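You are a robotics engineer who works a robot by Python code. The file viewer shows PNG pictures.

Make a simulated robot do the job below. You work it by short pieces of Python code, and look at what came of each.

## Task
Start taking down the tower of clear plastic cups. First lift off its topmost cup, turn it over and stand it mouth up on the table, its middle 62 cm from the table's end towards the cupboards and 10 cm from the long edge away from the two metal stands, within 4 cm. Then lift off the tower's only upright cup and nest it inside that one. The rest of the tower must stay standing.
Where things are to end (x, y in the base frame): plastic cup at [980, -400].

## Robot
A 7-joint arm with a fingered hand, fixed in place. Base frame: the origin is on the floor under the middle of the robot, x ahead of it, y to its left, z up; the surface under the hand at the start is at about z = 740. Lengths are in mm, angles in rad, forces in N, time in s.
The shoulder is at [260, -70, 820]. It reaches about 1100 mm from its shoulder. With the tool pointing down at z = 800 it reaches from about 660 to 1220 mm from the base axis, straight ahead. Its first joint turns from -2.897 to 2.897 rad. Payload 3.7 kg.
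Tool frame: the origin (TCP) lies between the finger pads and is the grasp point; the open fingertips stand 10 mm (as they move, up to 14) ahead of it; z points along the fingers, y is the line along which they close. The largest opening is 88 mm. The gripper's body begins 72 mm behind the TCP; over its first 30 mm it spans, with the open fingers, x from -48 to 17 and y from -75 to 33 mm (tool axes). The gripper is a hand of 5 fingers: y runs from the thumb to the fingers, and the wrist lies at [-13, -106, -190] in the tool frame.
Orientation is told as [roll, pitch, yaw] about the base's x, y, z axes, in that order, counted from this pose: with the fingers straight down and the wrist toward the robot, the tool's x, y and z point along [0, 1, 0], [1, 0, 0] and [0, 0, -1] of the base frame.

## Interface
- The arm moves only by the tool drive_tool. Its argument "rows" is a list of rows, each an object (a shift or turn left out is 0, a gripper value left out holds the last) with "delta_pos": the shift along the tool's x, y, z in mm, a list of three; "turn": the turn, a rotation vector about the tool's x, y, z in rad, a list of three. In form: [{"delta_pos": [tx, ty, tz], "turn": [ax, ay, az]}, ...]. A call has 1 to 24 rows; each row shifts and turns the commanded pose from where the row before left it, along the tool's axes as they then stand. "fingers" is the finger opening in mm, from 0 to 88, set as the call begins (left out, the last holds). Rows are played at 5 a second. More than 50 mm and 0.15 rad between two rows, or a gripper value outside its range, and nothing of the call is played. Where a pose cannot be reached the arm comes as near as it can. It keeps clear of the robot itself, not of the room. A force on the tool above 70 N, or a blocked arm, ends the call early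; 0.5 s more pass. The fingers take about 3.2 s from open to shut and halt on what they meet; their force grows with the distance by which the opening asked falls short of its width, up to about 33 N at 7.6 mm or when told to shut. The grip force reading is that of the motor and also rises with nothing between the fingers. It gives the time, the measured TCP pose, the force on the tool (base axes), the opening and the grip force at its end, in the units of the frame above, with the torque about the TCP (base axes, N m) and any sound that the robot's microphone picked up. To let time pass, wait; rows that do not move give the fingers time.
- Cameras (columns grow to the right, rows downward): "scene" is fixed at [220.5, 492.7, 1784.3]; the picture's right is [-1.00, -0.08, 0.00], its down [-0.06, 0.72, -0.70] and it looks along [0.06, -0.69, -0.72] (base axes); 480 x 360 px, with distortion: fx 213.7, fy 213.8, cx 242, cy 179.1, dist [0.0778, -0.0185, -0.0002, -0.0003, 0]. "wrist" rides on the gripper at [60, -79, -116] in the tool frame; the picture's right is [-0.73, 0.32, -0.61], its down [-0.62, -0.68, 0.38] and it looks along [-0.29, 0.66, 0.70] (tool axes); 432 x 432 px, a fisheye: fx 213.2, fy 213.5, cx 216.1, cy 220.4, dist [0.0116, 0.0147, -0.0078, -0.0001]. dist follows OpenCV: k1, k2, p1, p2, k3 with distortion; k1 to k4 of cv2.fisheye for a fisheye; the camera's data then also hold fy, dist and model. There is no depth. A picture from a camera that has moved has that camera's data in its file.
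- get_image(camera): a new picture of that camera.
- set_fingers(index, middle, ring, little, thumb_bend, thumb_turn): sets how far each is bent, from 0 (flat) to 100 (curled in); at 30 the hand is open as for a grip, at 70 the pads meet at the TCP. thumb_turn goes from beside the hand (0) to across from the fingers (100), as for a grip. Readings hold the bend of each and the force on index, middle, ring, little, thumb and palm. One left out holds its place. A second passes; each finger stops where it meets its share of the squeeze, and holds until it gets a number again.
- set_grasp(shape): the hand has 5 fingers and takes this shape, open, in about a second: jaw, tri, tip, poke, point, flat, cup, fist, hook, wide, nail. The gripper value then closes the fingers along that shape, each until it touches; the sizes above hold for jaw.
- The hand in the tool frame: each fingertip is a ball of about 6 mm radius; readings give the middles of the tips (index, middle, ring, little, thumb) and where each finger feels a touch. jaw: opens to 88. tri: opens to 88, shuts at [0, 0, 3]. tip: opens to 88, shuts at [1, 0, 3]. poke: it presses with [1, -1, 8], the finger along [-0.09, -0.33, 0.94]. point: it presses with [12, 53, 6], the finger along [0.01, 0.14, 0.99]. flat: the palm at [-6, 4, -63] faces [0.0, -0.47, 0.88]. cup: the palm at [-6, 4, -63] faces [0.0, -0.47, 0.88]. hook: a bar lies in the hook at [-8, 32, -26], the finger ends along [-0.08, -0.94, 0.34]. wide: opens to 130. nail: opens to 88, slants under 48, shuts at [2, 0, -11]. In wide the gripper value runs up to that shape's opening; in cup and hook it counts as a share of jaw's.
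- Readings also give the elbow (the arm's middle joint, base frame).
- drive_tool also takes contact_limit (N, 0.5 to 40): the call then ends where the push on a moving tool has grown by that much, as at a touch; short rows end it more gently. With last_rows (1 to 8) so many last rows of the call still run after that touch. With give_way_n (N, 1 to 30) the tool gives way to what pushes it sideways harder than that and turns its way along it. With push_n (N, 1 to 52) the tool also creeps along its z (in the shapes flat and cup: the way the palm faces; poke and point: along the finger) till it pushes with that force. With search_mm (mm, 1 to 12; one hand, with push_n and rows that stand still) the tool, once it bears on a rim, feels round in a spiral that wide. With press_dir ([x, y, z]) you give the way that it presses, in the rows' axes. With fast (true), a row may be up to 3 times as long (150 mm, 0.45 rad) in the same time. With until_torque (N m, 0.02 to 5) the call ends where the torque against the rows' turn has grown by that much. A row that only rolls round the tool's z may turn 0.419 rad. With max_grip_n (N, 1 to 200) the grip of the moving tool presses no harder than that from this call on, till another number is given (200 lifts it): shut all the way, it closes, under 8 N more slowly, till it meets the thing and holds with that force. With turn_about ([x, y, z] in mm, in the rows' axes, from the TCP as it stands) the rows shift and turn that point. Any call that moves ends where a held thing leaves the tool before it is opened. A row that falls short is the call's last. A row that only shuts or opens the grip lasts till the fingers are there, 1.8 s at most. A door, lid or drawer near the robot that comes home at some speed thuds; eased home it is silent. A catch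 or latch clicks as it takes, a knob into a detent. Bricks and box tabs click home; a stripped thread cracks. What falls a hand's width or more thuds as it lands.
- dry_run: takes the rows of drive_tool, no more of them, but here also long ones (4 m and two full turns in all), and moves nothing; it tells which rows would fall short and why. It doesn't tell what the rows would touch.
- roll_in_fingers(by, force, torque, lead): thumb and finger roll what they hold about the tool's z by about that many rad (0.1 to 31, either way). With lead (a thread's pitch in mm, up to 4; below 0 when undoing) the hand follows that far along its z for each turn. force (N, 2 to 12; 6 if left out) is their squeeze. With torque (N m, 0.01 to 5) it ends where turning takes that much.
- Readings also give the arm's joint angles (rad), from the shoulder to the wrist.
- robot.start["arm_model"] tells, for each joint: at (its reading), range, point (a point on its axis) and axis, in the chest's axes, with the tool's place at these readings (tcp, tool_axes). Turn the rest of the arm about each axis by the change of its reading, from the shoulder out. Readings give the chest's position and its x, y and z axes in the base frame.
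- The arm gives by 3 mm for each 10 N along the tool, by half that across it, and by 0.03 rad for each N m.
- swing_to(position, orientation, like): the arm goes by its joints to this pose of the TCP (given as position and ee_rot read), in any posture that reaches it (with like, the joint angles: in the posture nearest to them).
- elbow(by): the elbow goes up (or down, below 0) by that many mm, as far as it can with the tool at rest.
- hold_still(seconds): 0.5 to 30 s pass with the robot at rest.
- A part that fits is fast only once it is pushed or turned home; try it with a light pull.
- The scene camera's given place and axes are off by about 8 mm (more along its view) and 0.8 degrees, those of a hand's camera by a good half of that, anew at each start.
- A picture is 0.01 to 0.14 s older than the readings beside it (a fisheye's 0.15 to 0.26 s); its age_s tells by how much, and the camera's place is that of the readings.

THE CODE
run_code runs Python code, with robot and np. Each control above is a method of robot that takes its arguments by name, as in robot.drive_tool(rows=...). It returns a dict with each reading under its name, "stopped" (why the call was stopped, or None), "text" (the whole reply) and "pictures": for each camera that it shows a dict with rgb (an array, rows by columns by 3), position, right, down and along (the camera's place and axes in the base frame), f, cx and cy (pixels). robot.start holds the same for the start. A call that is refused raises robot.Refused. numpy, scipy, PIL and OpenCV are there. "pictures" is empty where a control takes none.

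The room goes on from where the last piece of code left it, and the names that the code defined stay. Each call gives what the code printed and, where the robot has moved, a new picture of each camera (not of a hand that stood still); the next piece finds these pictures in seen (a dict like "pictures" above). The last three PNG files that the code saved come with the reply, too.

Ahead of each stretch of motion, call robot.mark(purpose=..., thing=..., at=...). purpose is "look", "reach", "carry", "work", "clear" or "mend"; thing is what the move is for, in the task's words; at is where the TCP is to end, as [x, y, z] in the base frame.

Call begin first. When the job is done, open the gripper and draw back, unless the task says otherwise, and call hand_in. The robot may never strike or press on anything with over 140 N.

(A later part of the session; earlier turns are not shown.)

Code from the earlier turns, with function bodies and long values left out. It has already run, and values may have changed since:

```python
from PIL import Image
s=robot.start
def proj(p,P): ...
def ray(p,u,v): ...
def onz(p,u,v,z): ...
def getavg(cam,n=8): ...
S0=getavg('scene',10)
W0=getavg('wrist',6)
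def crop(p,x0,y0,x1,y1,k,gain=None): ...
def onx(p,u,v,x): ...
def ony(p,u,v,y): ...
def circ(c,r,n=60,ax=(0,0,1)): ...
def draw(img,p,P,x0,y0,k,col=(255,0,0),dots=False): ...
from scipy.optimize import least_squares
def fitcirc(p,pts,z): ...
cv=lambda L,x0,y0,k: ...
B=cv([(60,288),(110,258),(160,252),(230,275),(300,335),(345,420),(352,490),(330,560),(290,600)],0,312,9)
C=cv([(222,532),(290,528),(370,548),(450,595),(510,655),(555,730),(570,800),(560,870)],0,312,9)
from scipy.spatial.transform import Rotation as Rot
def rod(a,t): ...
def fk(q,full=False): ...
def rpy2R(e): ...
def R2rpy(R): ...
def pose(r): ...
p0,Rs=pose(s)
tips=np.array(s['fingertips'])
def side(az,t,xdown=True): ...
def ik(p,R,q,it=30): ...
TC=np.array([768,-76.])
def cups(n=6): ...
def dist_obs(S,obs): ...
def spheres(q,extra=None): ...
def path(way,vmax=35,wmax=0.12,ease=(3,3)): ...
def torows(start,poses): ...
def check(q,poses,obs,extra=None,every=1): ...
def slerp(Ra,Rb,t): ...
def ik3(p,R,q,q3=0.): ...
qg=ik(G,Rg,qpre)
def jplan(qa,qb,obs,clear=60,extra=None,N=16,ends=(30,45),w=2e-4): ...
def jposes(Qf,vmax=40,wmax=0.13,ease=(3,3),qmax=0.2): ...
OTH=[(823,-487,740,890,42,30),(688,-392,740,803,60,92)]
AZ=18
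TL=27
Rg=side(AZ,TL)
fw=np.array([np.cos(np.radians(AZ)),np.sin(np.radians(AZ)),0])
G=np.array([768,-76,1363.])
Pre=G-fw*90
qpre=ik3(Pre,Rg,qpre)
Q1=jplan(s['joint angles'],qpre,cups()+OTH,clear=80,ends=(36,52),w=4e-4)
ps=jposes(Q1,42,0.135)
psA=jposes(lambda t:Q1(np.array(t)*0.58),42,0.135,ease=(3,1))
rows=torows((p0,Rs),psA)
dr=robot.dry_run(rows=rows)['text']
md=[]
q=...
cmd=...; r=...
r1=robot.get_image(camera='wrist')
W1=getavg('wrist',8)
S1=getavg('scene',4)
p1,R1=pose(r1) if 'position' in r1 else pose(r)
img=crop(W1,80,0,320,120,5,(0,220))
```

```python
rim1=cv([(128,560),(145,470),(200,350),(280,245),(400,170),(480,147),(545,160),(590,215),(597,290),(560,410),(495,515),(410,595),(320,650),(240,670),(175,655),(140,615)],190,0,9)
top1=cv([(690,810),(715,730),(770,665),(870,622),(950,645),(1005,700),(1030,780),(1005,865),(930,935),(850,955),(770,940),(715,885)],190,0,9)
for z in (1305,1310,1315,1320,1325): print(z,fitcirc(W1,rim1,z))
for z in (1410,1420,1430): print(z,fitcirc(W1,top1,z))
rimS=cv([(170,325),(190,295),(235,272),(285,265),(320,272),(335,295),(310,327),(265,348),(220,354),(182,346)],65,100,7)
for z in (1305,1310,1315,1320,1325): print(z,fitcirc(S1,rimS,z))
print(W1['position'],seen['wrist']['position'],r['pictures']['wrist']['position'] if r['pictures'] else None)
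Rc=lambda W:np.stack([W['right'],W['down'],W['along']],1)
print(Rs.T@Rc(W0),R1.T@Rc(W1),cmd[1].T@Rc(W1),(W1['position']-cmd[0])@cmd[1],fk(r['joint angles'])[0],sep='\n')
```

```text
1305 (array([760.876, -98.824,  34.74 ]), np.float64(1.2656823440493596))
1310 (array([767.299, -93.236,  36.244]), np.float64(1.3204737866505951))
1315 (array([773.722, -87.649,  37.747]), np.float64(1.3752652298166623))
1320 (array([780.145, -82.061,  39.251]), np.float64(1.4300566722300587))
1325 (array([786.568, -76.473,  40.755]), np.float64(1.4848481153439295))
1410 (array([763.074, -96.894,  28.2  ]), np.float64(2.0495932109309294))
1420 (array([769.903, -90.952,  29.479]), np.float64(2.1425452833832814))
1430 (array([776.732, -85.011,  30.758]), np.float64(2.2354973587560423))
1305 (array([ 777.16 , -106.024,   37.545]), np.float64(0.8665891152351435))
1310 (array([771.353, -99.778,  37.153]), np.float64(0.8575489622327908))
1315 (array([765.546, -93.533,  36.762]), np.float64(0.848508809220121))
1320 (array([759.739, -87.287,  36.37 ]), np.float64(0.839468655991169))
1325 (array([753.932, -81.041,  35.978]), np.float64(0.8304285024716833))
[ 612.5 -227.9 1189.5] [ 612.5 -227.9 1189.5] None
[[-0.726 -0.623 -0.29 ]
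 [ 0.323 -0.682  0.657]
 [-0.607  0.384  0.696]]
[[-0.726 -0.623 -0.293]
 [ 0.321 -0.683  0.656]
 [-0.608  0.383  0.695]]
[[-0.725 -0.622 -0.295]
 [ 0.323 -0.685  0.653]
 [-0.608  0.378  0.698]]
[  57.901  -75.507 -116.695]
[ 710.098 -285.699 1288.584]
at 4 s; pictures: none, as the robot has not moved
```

```python
TC=np.array([772,-87.]); G=np.array([*TC,1363.]); Pre=G-fw*88
qc=np.array(r['joint angles'])
way=[cmd,(np.array([668,-205,1338.]),slerp(cmd[1],Rg,.52)),(Pre,Rg)]
ps=path(way,32,0.13,ease=(1,3)); check(qc,ps,cups()+OTH)
def go(ps,**kw):
    global cmd,r
    rows=torows(cmd,ps)
    r=robot.drive_tool(rows=rows,**kw); print(r['text']); cmd=ps[-1]; print('cmd',cmd[0],R2rpy(cmd[1]))
    return r
dr=robot.dry_run(rows=torows(cmd,ps))['text']; print(dr)
if 'every row' in dr: go(ps)
W2=getavg('wrist',8); S2=getavg('scene',4); r2=r
Image.fromarray(crop(W2,0,0,432,432,3,(0,220))).save('a.png')
Image.fromarray(crop(S2,65,90,205,200,8)).save('c.png')
```

```text
0 [ 705. -279. 1292.] [ 0.25 -0.35 -0.26  2.14 -0.57 -0.78 -0.46] wr [ 504. -241. 1219.] el [ 138.  -49. 1271.] (105.5, 5, 11) (231.7, 8, 10) zmin 1159
1 [ 693. -262. 1305.] [ 0.22 -0.38 -0.3   2.14 -0.71 -0.87 -0.41] wr [ 492. -247. 1222.] el [ 127.  -52. 1268.] (97.0, 5, 11) (245.1, 8, 10) zmin 1164
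2 [ 682. -245. 1316.] [ 0.2  -0.39 -0.34  2.13 -0.83 -0.96 -0.38] wr [ 483. -254. 1227.] el [ 120.  -56. 1266.] (92.3, 5, 11) (255.2, 8, 10) zmin 1169
3 [ 673. -227. 1327.] [ 0.17 -0.39 -0.37  2.12 -0.93 -1.05 -0.36] wr [ 480. -261. 1233.] el [ 118.  -59. 1265.] (85.0, 0, 11) (261.0, 8, 10) zmin 1176
4 [ 668. -208. 1336.] [ 0.16 -0.39 -0.39  2.09 -1.02 -1.14 -0.35] wr [ 482. -267. 1241.] el [ 120.  -63. 1266.] (77.9, 0, 11) (261.5, 8, 10) zmin 1183
5 [ 668. -189. 1344.] [ 0.14 -0.37 -0.41  2.06 -1.09 -1.23 -0.35] wr [ 490. -271. 1249.] el [ 128.  -68. 1268.] (70.7, 0, 11) (255.8, 8, 10) zmin 1191
6 [ 671. -168. 1351.] [ 0.11 -0.34 -0.41  2.02 -1.15 -1.32 -0.36] wr [ 504. -273. 1258.] el [ 140.  -72. 1272.] (63.5, 0, 11) (244.6, 8, 10) zmin 1201
7 [ 677. -147. 1356.] [ 0.09 -0.31 -0.42  1.97 -1.21 -1.4  -0.38] wr [ 522. -273. 1269.] el [ 156.  -77. 1276.] (57.5, 0, 11) (228.8, 8, 10) zmin 1211
8 [ 682. -131. 1360.] [ 0.08 -0.28 -0.42  1.93 -1.25 -1.46 -0.4 ] wr [ 538. -271. 1278.] el [ 169.  -79. 1279.] (54.5, 0, 11) (214.6, 8, 10) zmin 1220
9 [ 686. -120. 1362.] [ 0.07 -0.26 -0.42  1.9  -1.28 -1.49 -0.41] wr [ 549. -270. 1284.] el [ 179.  -81. 1280.] (53.6, 0, 11) (204.3, 8, 11) zmin 1225
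10 [ 688. -114. 1363.] [ 0.06 -0.25 -0.41  1.88 -1.29 -1.51 -0.41] wr [ 555. -269. 1288.] el [ 184.  -81. 1281.] (53.5, 0, 11) (198.9, 8, 11) zmin 1228
every row is in reach
fingertips at the last pose, as now bent (base frame): [[675.0, -66.0, 1360.0], [670.0, -67.0, 1373.0], [661.0, -70.0, 1384.0], [642.0, -78.0, 1388.0], [703.0, -161.0, 1364.0]]
time: 6.8
position: [686.3, -114.6, 1363.9]
ee_rot: [-2.042, -0.005, 1.886]
ft_force: [-0.4, -0.2, 0.0]
moment: [0.03, -0.02, 0.01]
opening: 87.8
grasp_force: 0.1
shape: jaw
bend: [30.0, 30.0, 30.0, 30.0, 30.0, 97.0]
finger forces: [0.1, 0.0, 0.0, 0.0, 0.0, 0.1]
fingertips: [[5.2, 48.7, 2.7], [-9.3, 49.7, 2.8], [-22.7, 49.4, -0.4], [-35.3, 47.7, -15.3], [-0.3, -50.0, 0.7]]
joint angles: [0.059, -0.251, -0.415, 1.883, -1.292, -1.506, -0.407]
elbow: [181.4, -80.8, 1282.5]
joints allow a turn about the tool's z of: [6.283, -3.665]
chest position: [261.6, 0.3, 819.1]
chest axes: [[1.0, 0.0, -0.0008], [0.0, 1.0, 0.0005], [0.0008, -0.0005, 1.0]]
cmd [ 688.307 -114.193 1363.   ] [-2.042  0.     1.885]
at 7 s; pictures: scene, wrist, a.png, c.png
```

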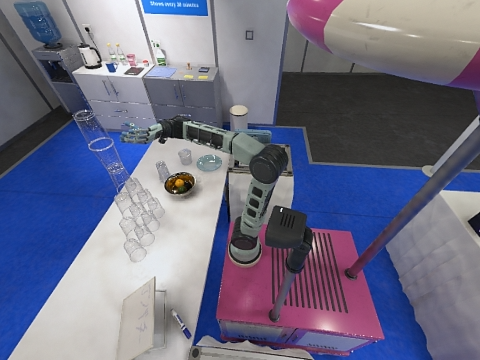

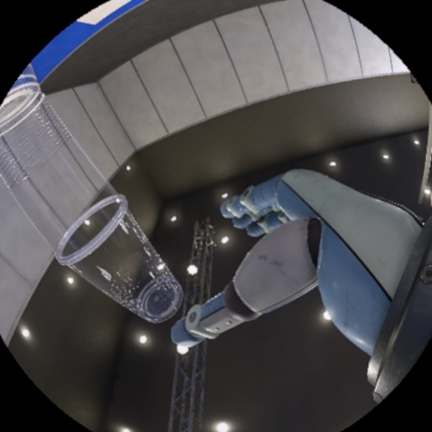

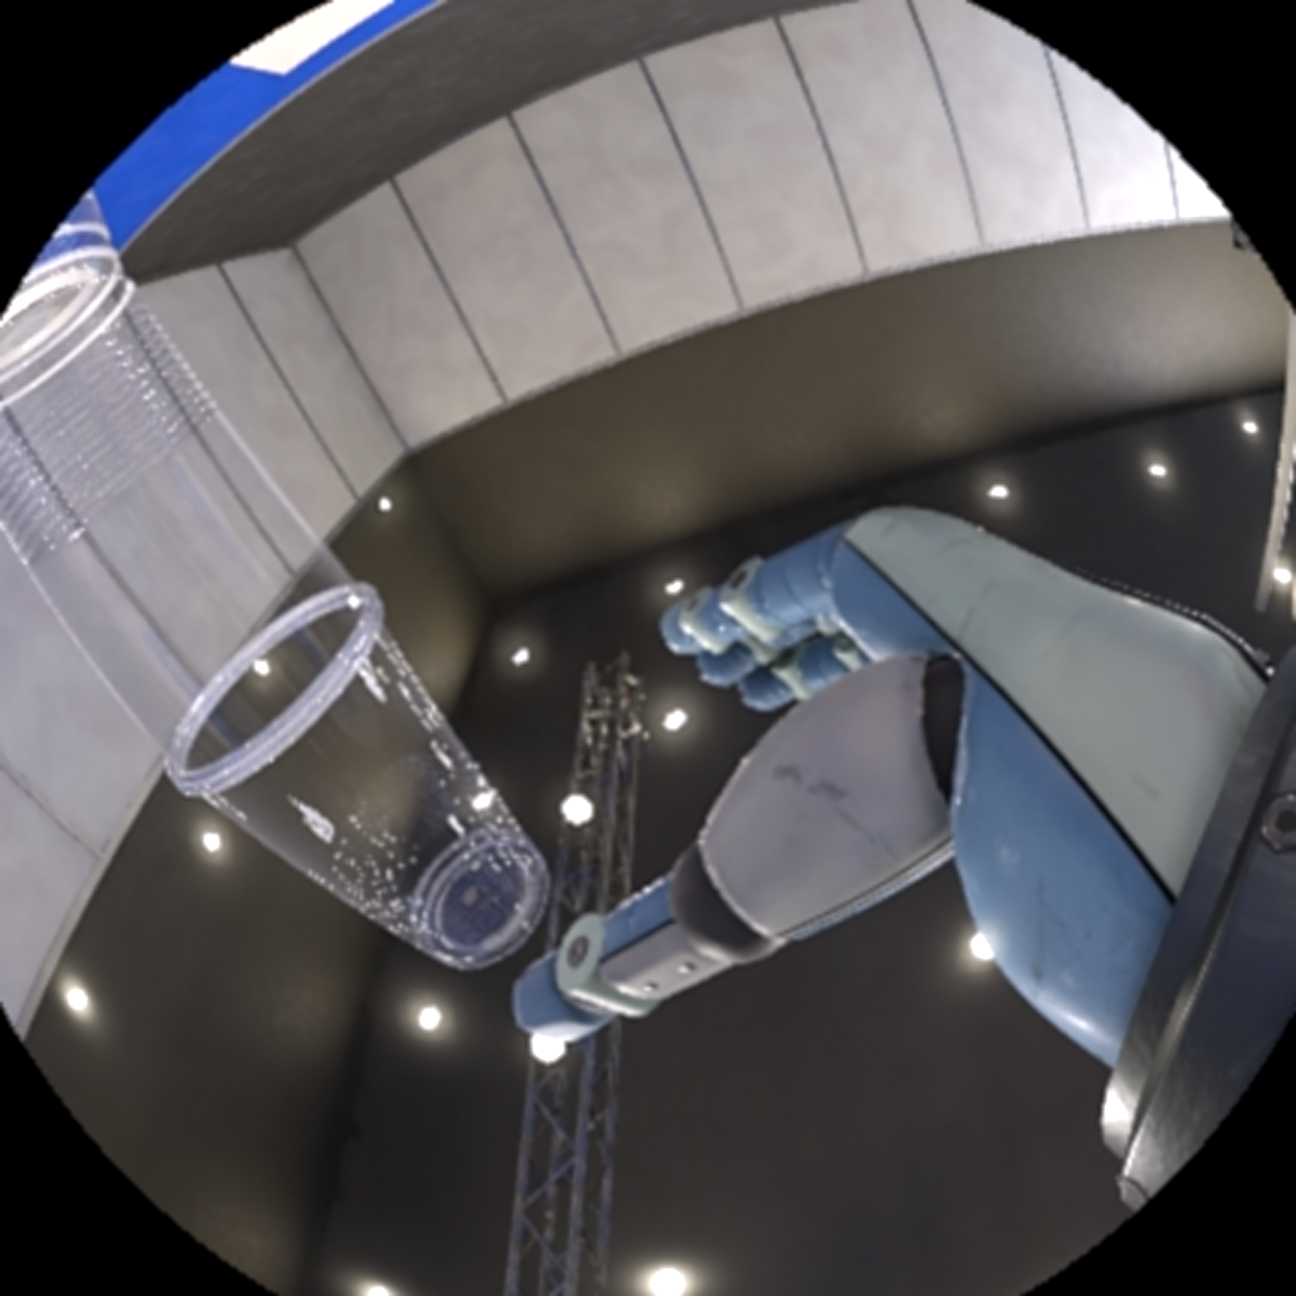

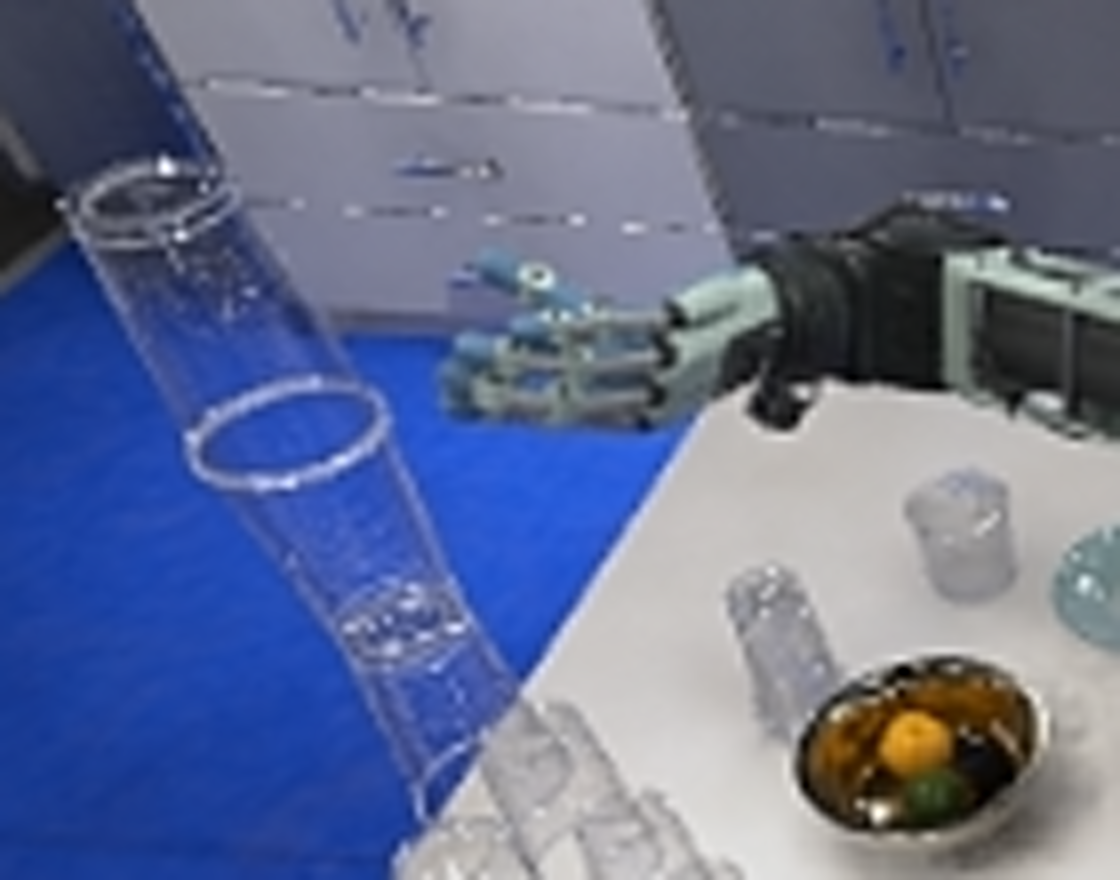

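```python
p2,R2=pose(r2)
print((W2['position']-p2)@R2,(W2['position']-cmd[0])@cmd[1],fk(r2['joint angles'])[0])
img=crop(W2,45,185,195,335,8,(0,230)); Image.fromarray(img).save('a.png')
img=crop(W2,160,180,300,360,7,(0,200))
for t in tips:
    P=p2+R2@t; draw(img,W2,circ(P,6,ax=P-W2['position']),160,180,7)
Image.fromarray(img).save('b.png')
img=crop(S2,110,112,175,152,18)
for t in list(tips)+[np.array([60,-79,-116])]:
    P=p2+R2@t; draw(img,S2,circ(P,6,ax=P-S2['position']),110,112,18)
Image.fromarray(img).save('c.png')
```

```text
[  60.392  -79.141 -116.079] [  59.051  -78.453 -117.592] [ 686.651 -113.054 1363.78 ]
at 7 s; pictures: a.png, b.png, c.png
```

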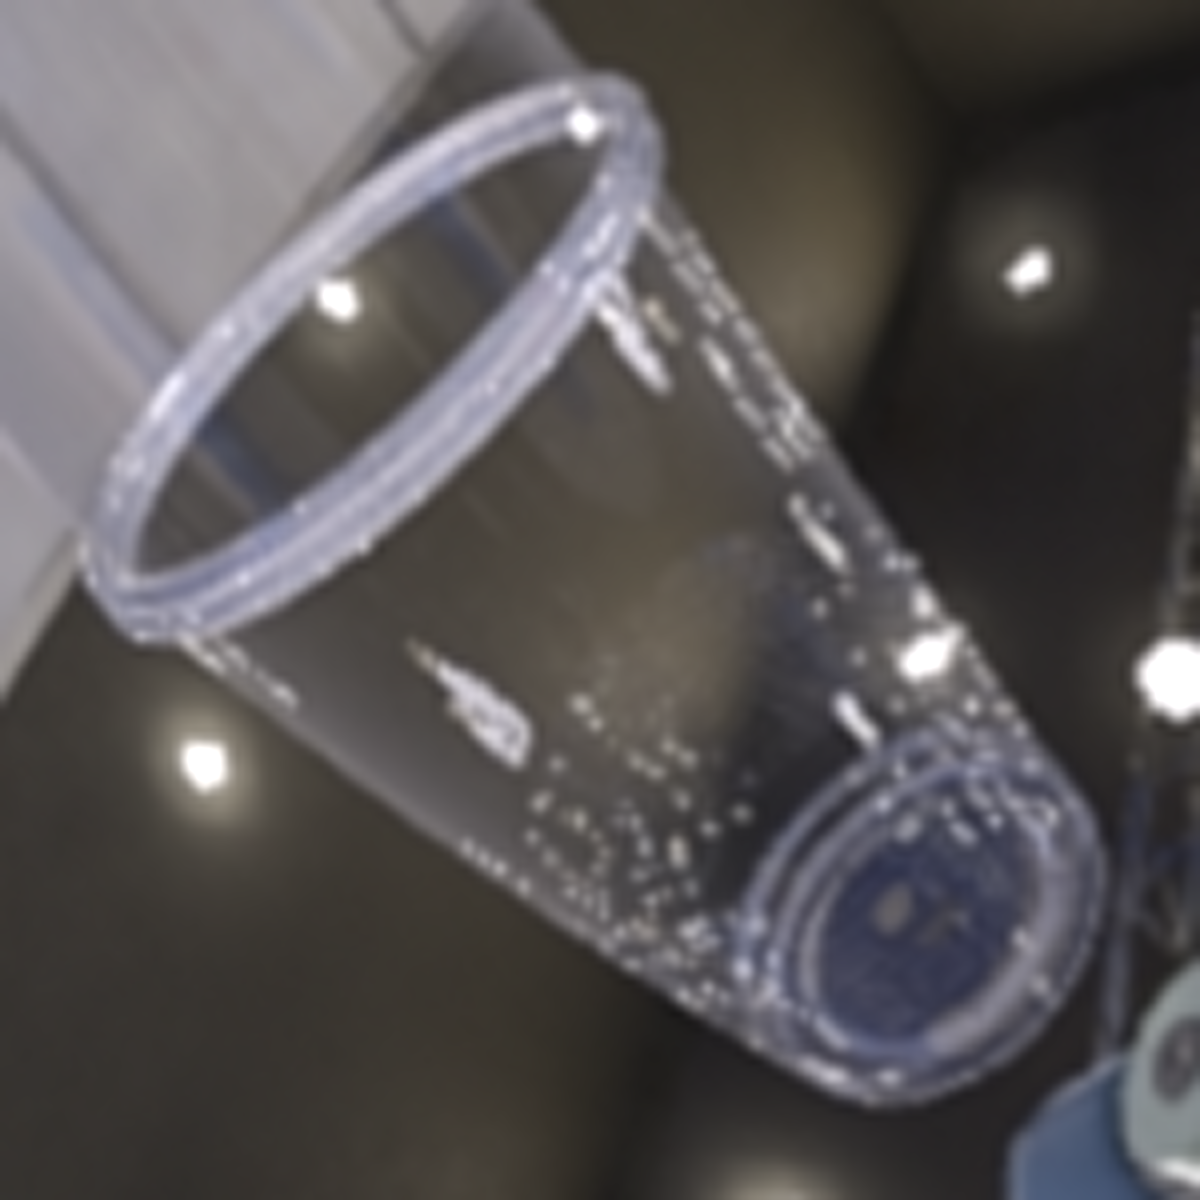

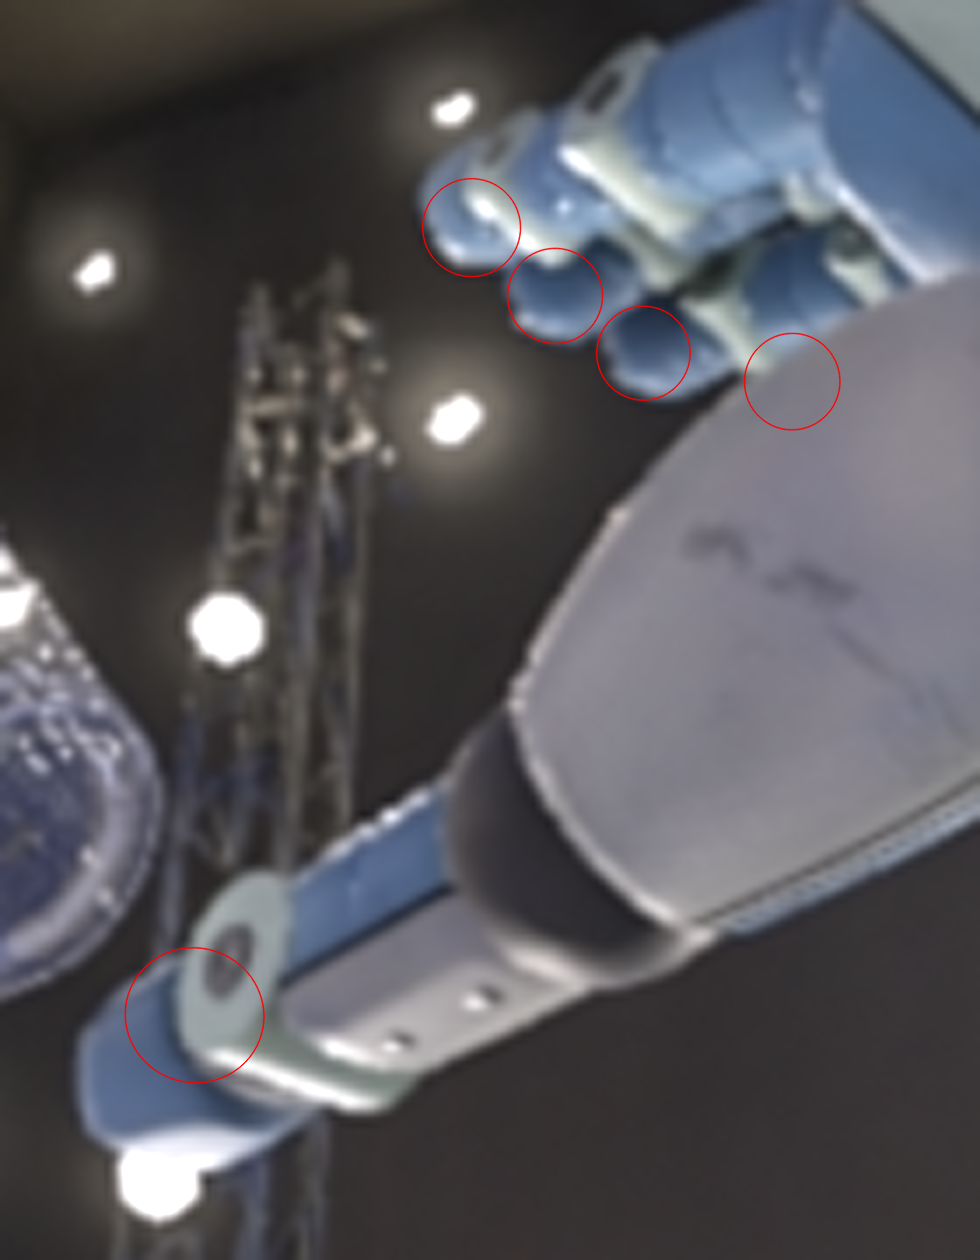

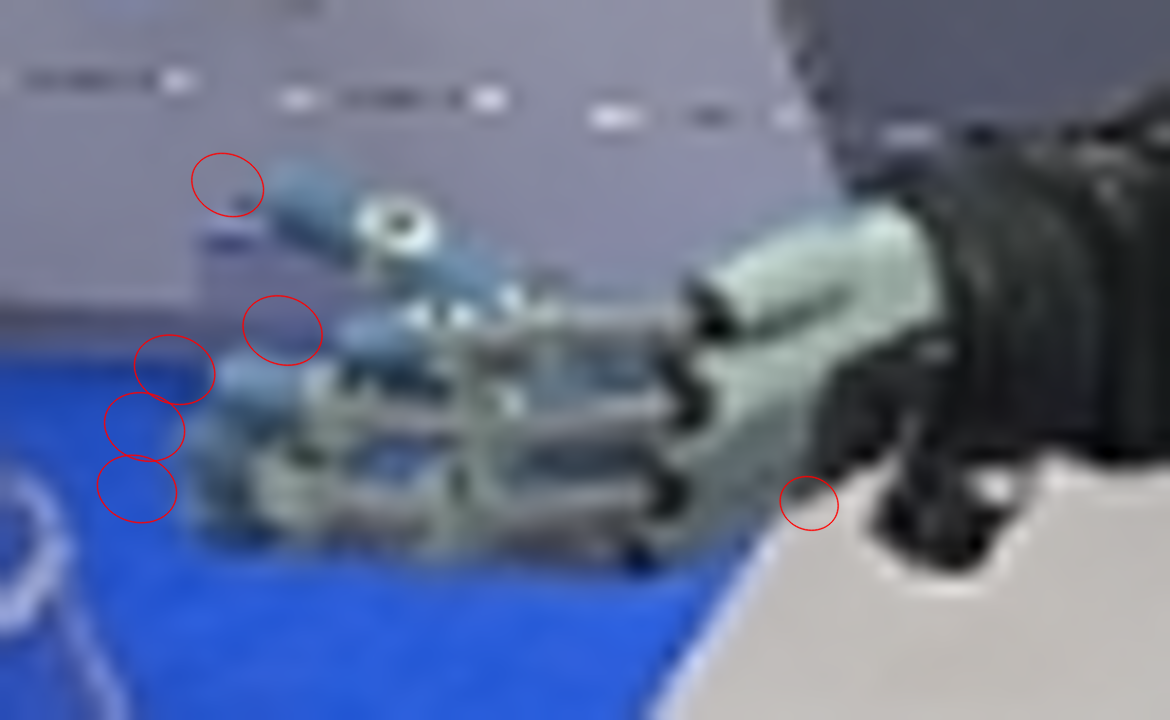

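```python
rim2=cv([(108,545),(125,475),(175,395),(240,320),(310,250),(400,178),(490,122),(570,98),(615,102),(636,145),(615,220),(560,300),(480,390),(400,468),(320,535),(240,585),(165,612),(122,597)],45,185,8)
top2=cv([(740,950),(765,880),(820,800),(890,745),(960,722),(1030,752),(1085,820),(1103,885),(1080,965),(1020,1045),(950,1090),(880,1103),(810,1078),(755,1020)],45,185,8)
for z in (1310,1315,1320): print(z,fitcirc(W2,rim2,z))
for z in (1420,1425,1430): print(z,fitcirc(W2,top2,z))
CAMP=np.array([60,-79,-116.]); CAMR=Rot.from_matrix((Rs.T@Rc(W0)+R2.T@Rc(W2))/2).as_matrix()
def toolof(W):
    R=Rot.from_matrix(Rc(W)@CAMR.T).as_matrix(); return W['position']-R@CAMP,R
def mkcam(W,p,R):
    W=dict(W); W['position']=p; W['right'],W['down'],W['along']=R.T; return W
rv=lambda v:Rot.from_rotvec(v).as_matrix()
def wcam(tp,m):
    return mkcam(W0,tp[0]+tp[1]@(CAMP+m[:3]),tp[1]@rv(m[3:])@CAMR)
def adj(tp,d): return tp[0]+d[:3],rv(d[3:])@tp[1]
def cres(cam,pts,c,r,ax=(0,0,1)):
    q=proj(cam,circ(c,r,181,ax)); a=q[:-1]; e=q[1:]-a; out=[]
    for P in np.array(pts):
        t=np.clip(((P-a)*e).sum(1)/(e*e).sum(1),0,1); d=P-(a+t[:,None]*e); n=np.linalg.norm(d,axis=1); i=n.argmin()
        out.append(n[i]*np.sign(e[i,0]*d[i,1]-e[i,1]*d[i,0]))
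    return np.array(out)
def avgp(a,b): return (a[0]+b[0])/2,slerp(a[1],b[1],.5)
TP=[avgp(toolof(W0),(p0,Rs)),avgp(toolof(W1),(p1,R1)),avgp(toolof(W2),(p2,R2))]
SA=cv([(585,500),(630,465),(690,462),(717,500),(690,555),(640,578)],105,170,12); SB=cv([(510,660),(560,615),(620,605),(657,650),(630,715),(580,738)],105,170,12)
wt=np.array(cv([(474,216),(559,292),(651,350),(193,1030)],160,180,7)); st=np.array(cv([(230,505),(222,440),(255,383),(370,343),(308,200)],110,112,18))
vl={2:[cv(L,0,0,3) for L in ([(222,268),(355,496)],[(294,248),(410,447)],[(392,182),(505,400)],[(510,115),(620,354)],[(641,60),(743,310)],[(777,18),(866,270)])],
    0:[cv(L,0,0,3) for L in ([(530,217),(712,0)],[(713,381),(1087,78)],[(935,507),(1262,310)])]}
RIMS={1:rim1,2:rim2}; TOPS={1:top1,2:top2}
def BA():
    n=len(TP)
    def res(x):
        m=x[:6]; sc=x[6:12]; rim=x[12:16]; top=x[16:20]; zt=x[20]; a=x[21:23]; b=x[23:25]; c=x[25:27]; d=x[27:].reshape(n,6)
        tp=[adj(TP[i],d[i]) for i in range(n)]; cams=[wcam(t,m) for t in tp]
        SC=mkcam(S0,S0['position']+sc[:3],rv(sc[3:])@Rc(S0)); h=(rim[2]-zt)/5
        o=[m[:3]/3.5,m[3:]/.006,sc[:3]/7,sc[3:]/.011,[(zt-740)/4],(d[:,:3]/.8).ravel(),(d[:,3:]/.002).ravel(),(top[:2]-rim[:2])/1.]
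        for i in RIMS: o+=[cres(cams[i],RIMS[i],rim[:3],rim[3])/.7]
        for i in TOPS: o+=[cres(cams[i],TOPS[i],top[:3],top[3])/1.2]
        o+=[cres(SC,rimS,rim[:3],rim[3])/.5,cres(SC,SA,[*a,zt+1.5],rim[3])/.7,cres(SC,SB,[*b,zt+1.5],rim[3])/.7]
        o+=[cres(cams[0],A_,[*a,zt+1.5],rim[3])/.6,cres(cams[0],B,[*b,zt+1.5],rim[3])/.6,cres(cams[0],C,[*c,zt+1.5+h],rim[3])/.6]
        o+=[((proj(cams[2],tp[2][0]+tips[[0,1,2,4]]@tp[2][1].T)-wt)/np.array([[1.3,1.3]]*3+[[3,2.]])).ravel(),((proj(SC,tp[2][0]+tips@tp[2][1].T)-st)/.8).ravel()]
        for i in vl:
            for L in vl[i]:
                nn=np.cross(ray(cams[i],*L[0]),ray(cams[i],*L[1])); o+=[[nn[2]/np.linalg.norm(nn)/.007]]
        return np.concatenate(o)
    x0=np.r_[np.zeros(12),773,-87,1315,38,773,-87,1425,30,740,773,-200,768,-111,768,-161,np.zeros(6*n)]
    sol=least_squares(res,x0,x_scale='jac'); x=sol.x; cov=np.linalg.inv(sol.jac.T@sol.jac); sd=np.sqrt(np.diag(cov))
    print('cost',2*sol.cost,len(sol.fun)); print('mount',x[:6],sd[:6]); print('scene',x[6:12]); print('rim',x[12:16],sd[12:16]); print('top',x[16:20],'zt',x[20],sd[20],x[21:27]); print(x[27:].reshape(n,6))
    return x
A_=cv([(385,650),(415,555),(470,505),(540,490),(620,508),(700,575),(738,660),(735,735),(670,810),(600,825)],0,312,9)
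X=BA()
cam=wcam(adj(TP[2],X[39:45]),X[:6]); img=crop(W2,0,60,200,335,5,(0,230))
draw(img,cam,circ(X[12:15],X[15]),0,60,5); draw(img,cam,circ(X[16:19],X[19]),0,60,5); draw(img,cam,circ(X[12:15]-[0,0,115],24),0,60,5);draw(img,cam,circ(X[12:15]+[0,0,48],33.5),0,60,5,(0,255,0))
Image.fromarray(img).save('a.png')
```

```text
1310 (array([ 775.408, -100.823,   37.79 ]), np.float64(1.6244500465728464))
1315 (array([788.333, -90.249,  41.356]), np.float64(1.7777000517041017))
1320 (array([801.258, -79.676,  44.921]), np.float64(1.9309500576750551))
1420 (array([ 775.747, -100.551,   30.088]), np.float64(2.5558326350707183))
1425 (array([779.96 , -97.104,  31.011]), np.float64(2.6342324090046496))
1430 (array([784.173, -93.658,  31.934]), np.float64(2.71263218313662))
cost 62.31834393872578 169
mount [-1.422  4.841  6.631  0.001 -0.007  0.005] [0.889 0.806 0.907 0.004 0.003 0.003]
scene [ 5.579  3.3    3.125 -0.005 -0.     0.007]
rim [ 778.9    -93.418 1317.545   37.181] [1.089 1.043 1.019 0.245]
top [ 779.054  -93.434 1428.884   29.924] zt 742.9641995941082 2.802832783763346 [ 780.643 -202.968  776.555 -115.363  778.758 -164.195]
[[ 0.077  0.006 -0.121 -0.    -0.    -0.   ]
 [ 0.552 -0.353 -0.836  0.     0.    -0.001]
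 [-0.702  0.304  0.797  0.001 -0.     0.   ]]
at 7 s; pictures: a.png
```

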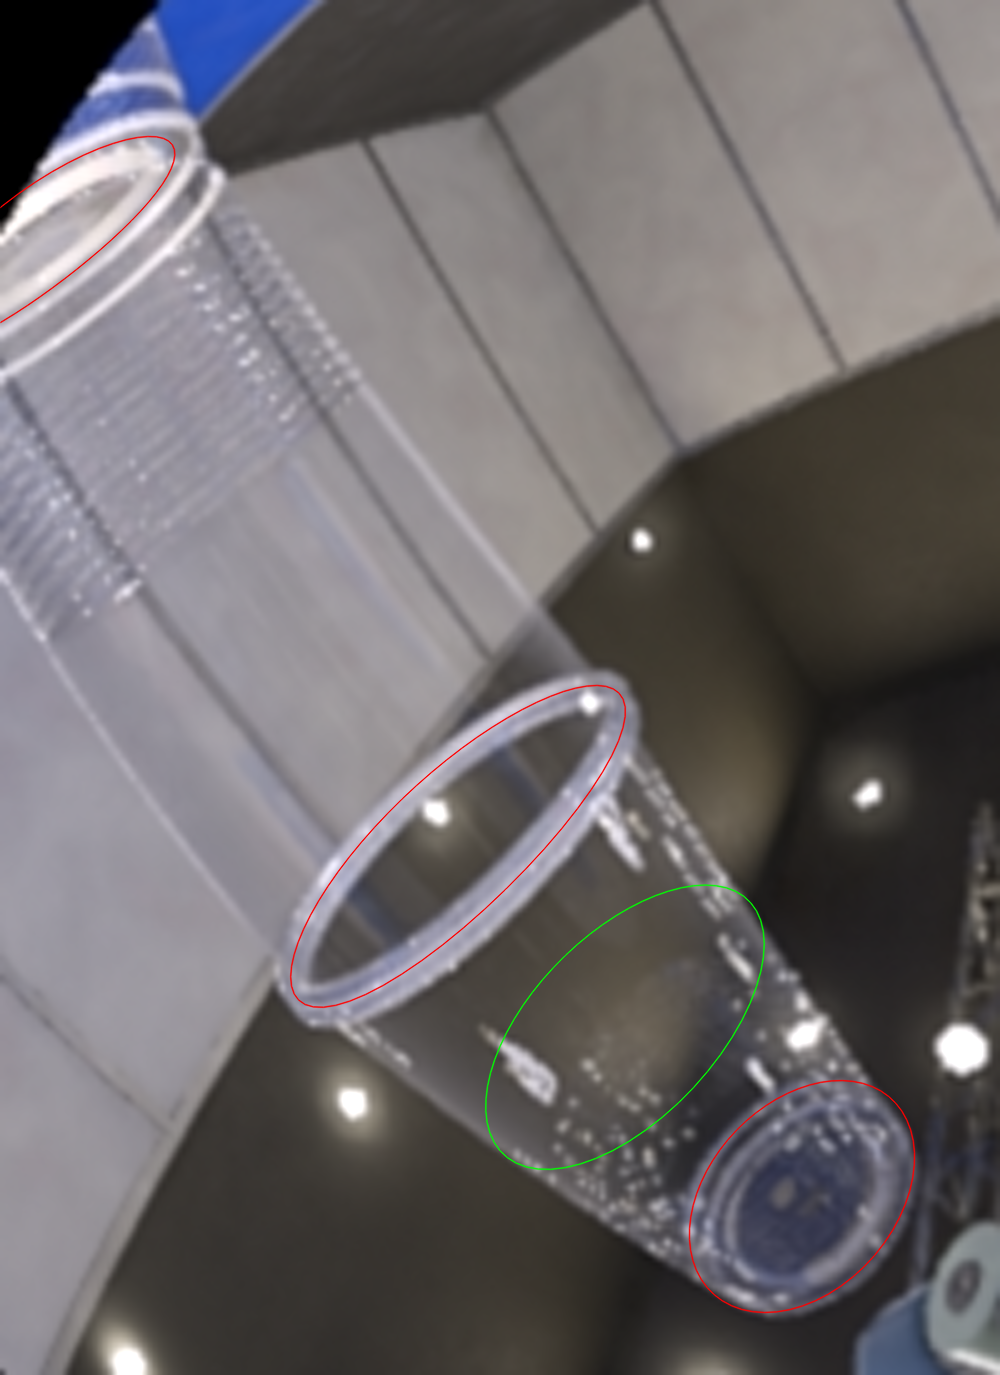

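```python
TC=X[12:14].copy(); ZT=742.5
G=np.array([*TC,1364.])-3*fw
ps=path([cmd,(G-55*fw+np.array([0,.8,0]),Rg),(G-24*fw,Rg)],14,0.1,ease=(1,2))
go(ps)
W3=getavg('wrist',8); S3=getavg('scene',4); r3=r; p3,R3=pose(r)
TP.append(avgp(toolof(W3),(p3,R3))); print(toolof(W3)[0])
cam=wcam(TP[3],X[:6]); img=crop(W3,100,170,300,370,6,(0,230)); Image.fromarray(img).save('b.png')
draw(img,cam,circ(X[12:15],X[15]),100,170,6); draw(img,cam,circ(X[16:19],X[19]),100,170,6);draw(img,cam,circ(X[12:15]+[0,0,48],33.5),100,170,6,(0,255,0))
Image.fromarray(img).save('a.png')
Image.fromarray(crop(S3,65,95,175,175,10)).save('c.png')
```

```text
time: 8.6
position: [753.6, -102.6, 1365.2]
ee_rot: [-2.04, -0.005, 1.886]
ft_force: [0.2, 0.4, 0.4]
moment: [0.05, 0.0, 0.0]
opening: 87.8
grasp_force: 0.0
shape: jaw
bend: [30.0, 30.0, 30.0, 30.0, 30.0, 97.0]
finger forces: [0.0, 0.0, 0.0, 0.0, 0.0, 0.0]
fingertips: [[5.2, 48.7, 2.7], [-9.3, 49.7, 2.8], [-22.7, 49.4, -0.4], [-35.3, 47.7, -15.3], [-0.3, -50.0, 0.7]]
joint angles: [0.031, -0.126, -0.394, 1.78, -1.232, -1.478, -0.431]
elbow: [240.2, -87.9, 1286.9]
joints allow a turn about the tool's z of: [6.283, -3.84]
chest position: [261.7, 0.3, 819.0]
chest axes: [[1.0, 0.0, -0.0009], [0.0, 1.0, 0.0005], [0.0009, -0.0005, 1.0]]
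cmd [ 753.221 -101.761 1364.   ] [-2.042  0.     1.885]
[ 753.25  -102.012 1365.979]
at 9 s; pictures: scene, wrist, b.png, a.png, c.png
```

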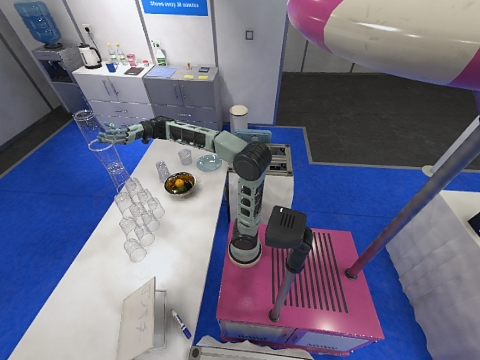

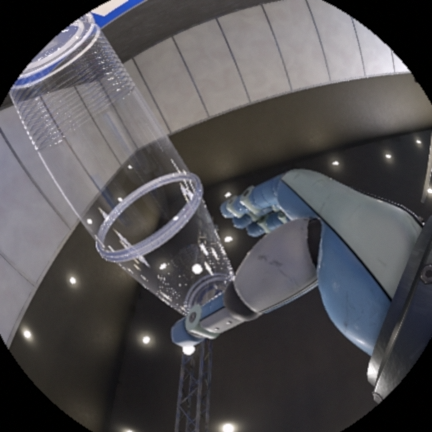

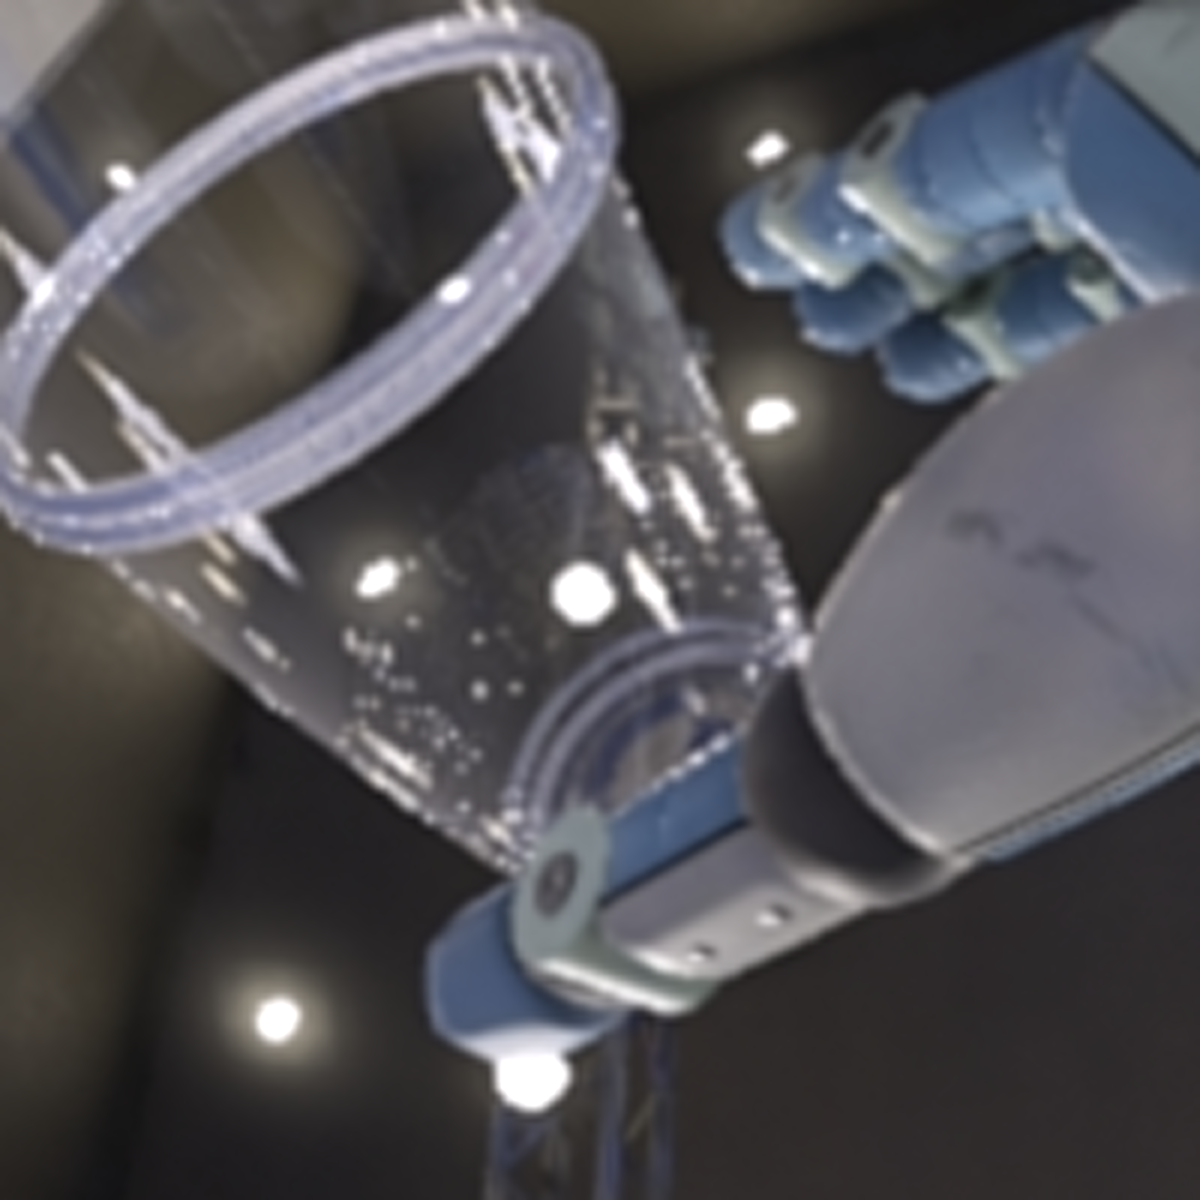

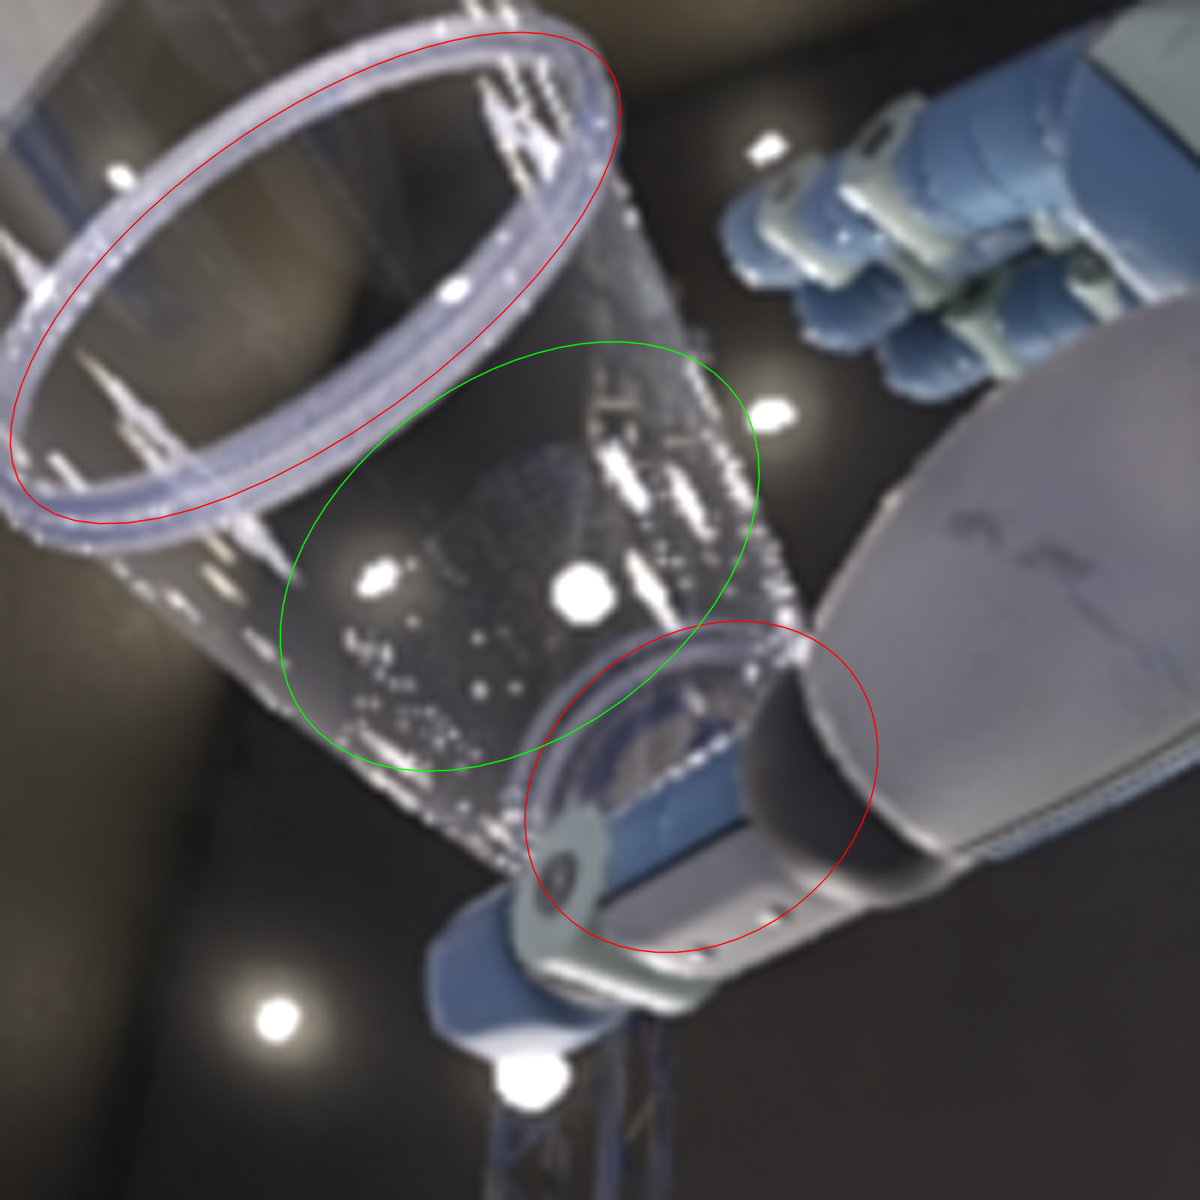

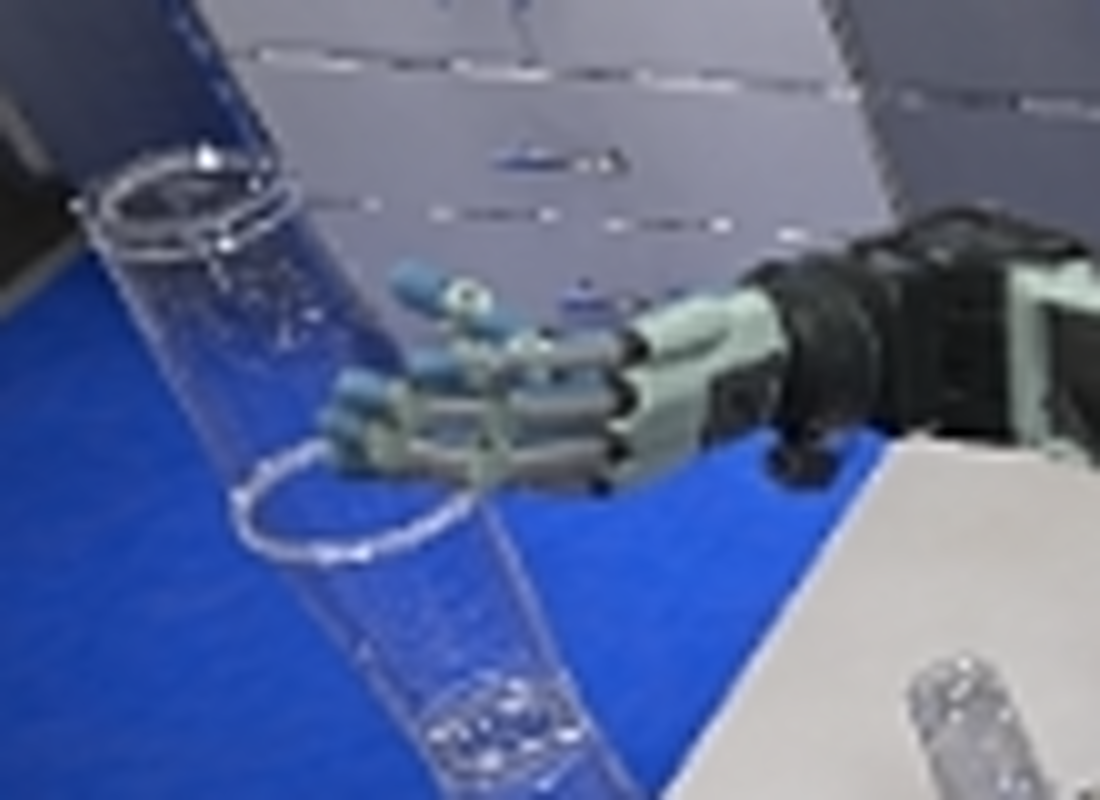

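```python
RIMS[3]=cv([(0,440),(15,360),(65,285),(140,210),(230,138),(330,80),(430,45),(520,37),(575,62),(592,120),(565,205),(490,295),(400,368),(300,440),(200,493),(100,520),(40,512)],100,170,6)
TOPS[3]=cv([(505,830),(520,750),(570,680),(640,635),(720,622),(780,630)],100,170,6)
X=BA()
tp=adj(TP[3],X[45:51]); lat=np.array([-fw[1],fw[0],0]); d=X[12:15]-tp[0]; print(d@fw,d@lat,d[2], (tp[0]-cmd[0]))
```

```text
cost 77.22524381113317 198
mount [-1.559  4.881  6.263  0.002 -0.007  0.003] [0.834 0.735 0.866 0.004 0.002 0.003]
scene [ 4.784  5.343  3.926 -0.007  0.001  0.009]
rim [ 780.369  -92.584 1317.689   37.288] [0.907 0.925 0.899 0.242]
top [ 780.811  -92.434 1429.739   30.26 ] zt 742.8446598743762 2.7797730315384133 [ 780.278 -203.253  776.001 -115.514  778.343 -164.454]
[[ 0.147  0.045 -0.105 -0.    -0.001 -0.   ]
 [ 1.037 -0.389 -1.067 -0.     0.    -0.001]
 [ 0.069  0.618  0.707  0.001  0.     0.001]
 [-1.315 -0.344  0.3   -0.001  0.     0.   ]]
29.98659750629091 0.8402675983671999 -48.200337990420394 [-1.111 -0.889  1.889]
at 9 s; pictures: none, as the robot has not moved
```

```python
G=cmd[0]+26*fw+0.5*lat
go(path([cmd,(G,Rg)],9,0.1,ease=(1,2)),fingers=80,max_grip_n=4)
W4=getavg('wrist',8); S4=getavg('scene',4); r4=r; p4,R4=pose(r)
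TP.append(avgp(toolof(W4),(p4,R4))); print(toolof(W4)[0])
cam=wcam(TP[4],X[:6]); img=crop(W4,120,160,320,360,6,(0,230)); Image.fromarray(img).save('b.png')
draw(img,cam,circ(X[12:15],X[15]),120,160,6); draw(img,cam,circ(X[16:19],X[19]),120,160,6);draw(img,cam,circ(X[12:15]+[0,0,48],33.5),120,160,6,(0,255,0))
for t in r['fingertips']:
    P=TP[4][0]+TP[4][1]@t; draw(img,cam,circ(P,6,ax=P-cam['position']),120,160,6,(255,255,0))
Image.fromarray(img).save('a.png')
Image.fromarray(crop(S4,65,95,175,175,10)).save('c.png')
```

```text
time: 9.9
position: [776.6, -93.8, 1365.6]
ee_rot: [-2.042, -0.005, 1.886]
ft_force: [-0.5, -0.1, -0.8]
moment: [0.0, -0.01, 0.03]
opening: 81.2
grasp_force: 0.2
shape: jaw
bend: [33.0, 33.0, 34.0, 34.0, 33.0, 97.0]
finger forces: [0.0, 0.0, 0.0, 0.0, 0.0, 0.0]
fingertips: [[4.6, 46.0, 3.3], [-9.4, 46.8, 3.0], [-23.1, 46.2, -0.5], [-36.5, 45.8, -15.2], [-0.7, -45.9, 1.8]]
joint angles: [0.021, -0.084, -0.38, 1.744, -1.213, -1.459, -0.44]
elbow: [260.5, -83.5, 1290.8]
joints allow a turn about the tool's z of: [6.283, -3.84]
chest position: [261.8, 0.3, 819.0]
chest axes: [[1.0, 0.0, -0.0009], [0.0, 1.0, 0.0005], [0.0009, -0.0005, 1.0]]
cmd [ 777.794  -93.251 1364.   ] [-2.042  0.     1.885]
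[ 776.272  -92.803 1366.621]
at 10 s; pictures: scene, wrist, b.png, a.png, c.png
```

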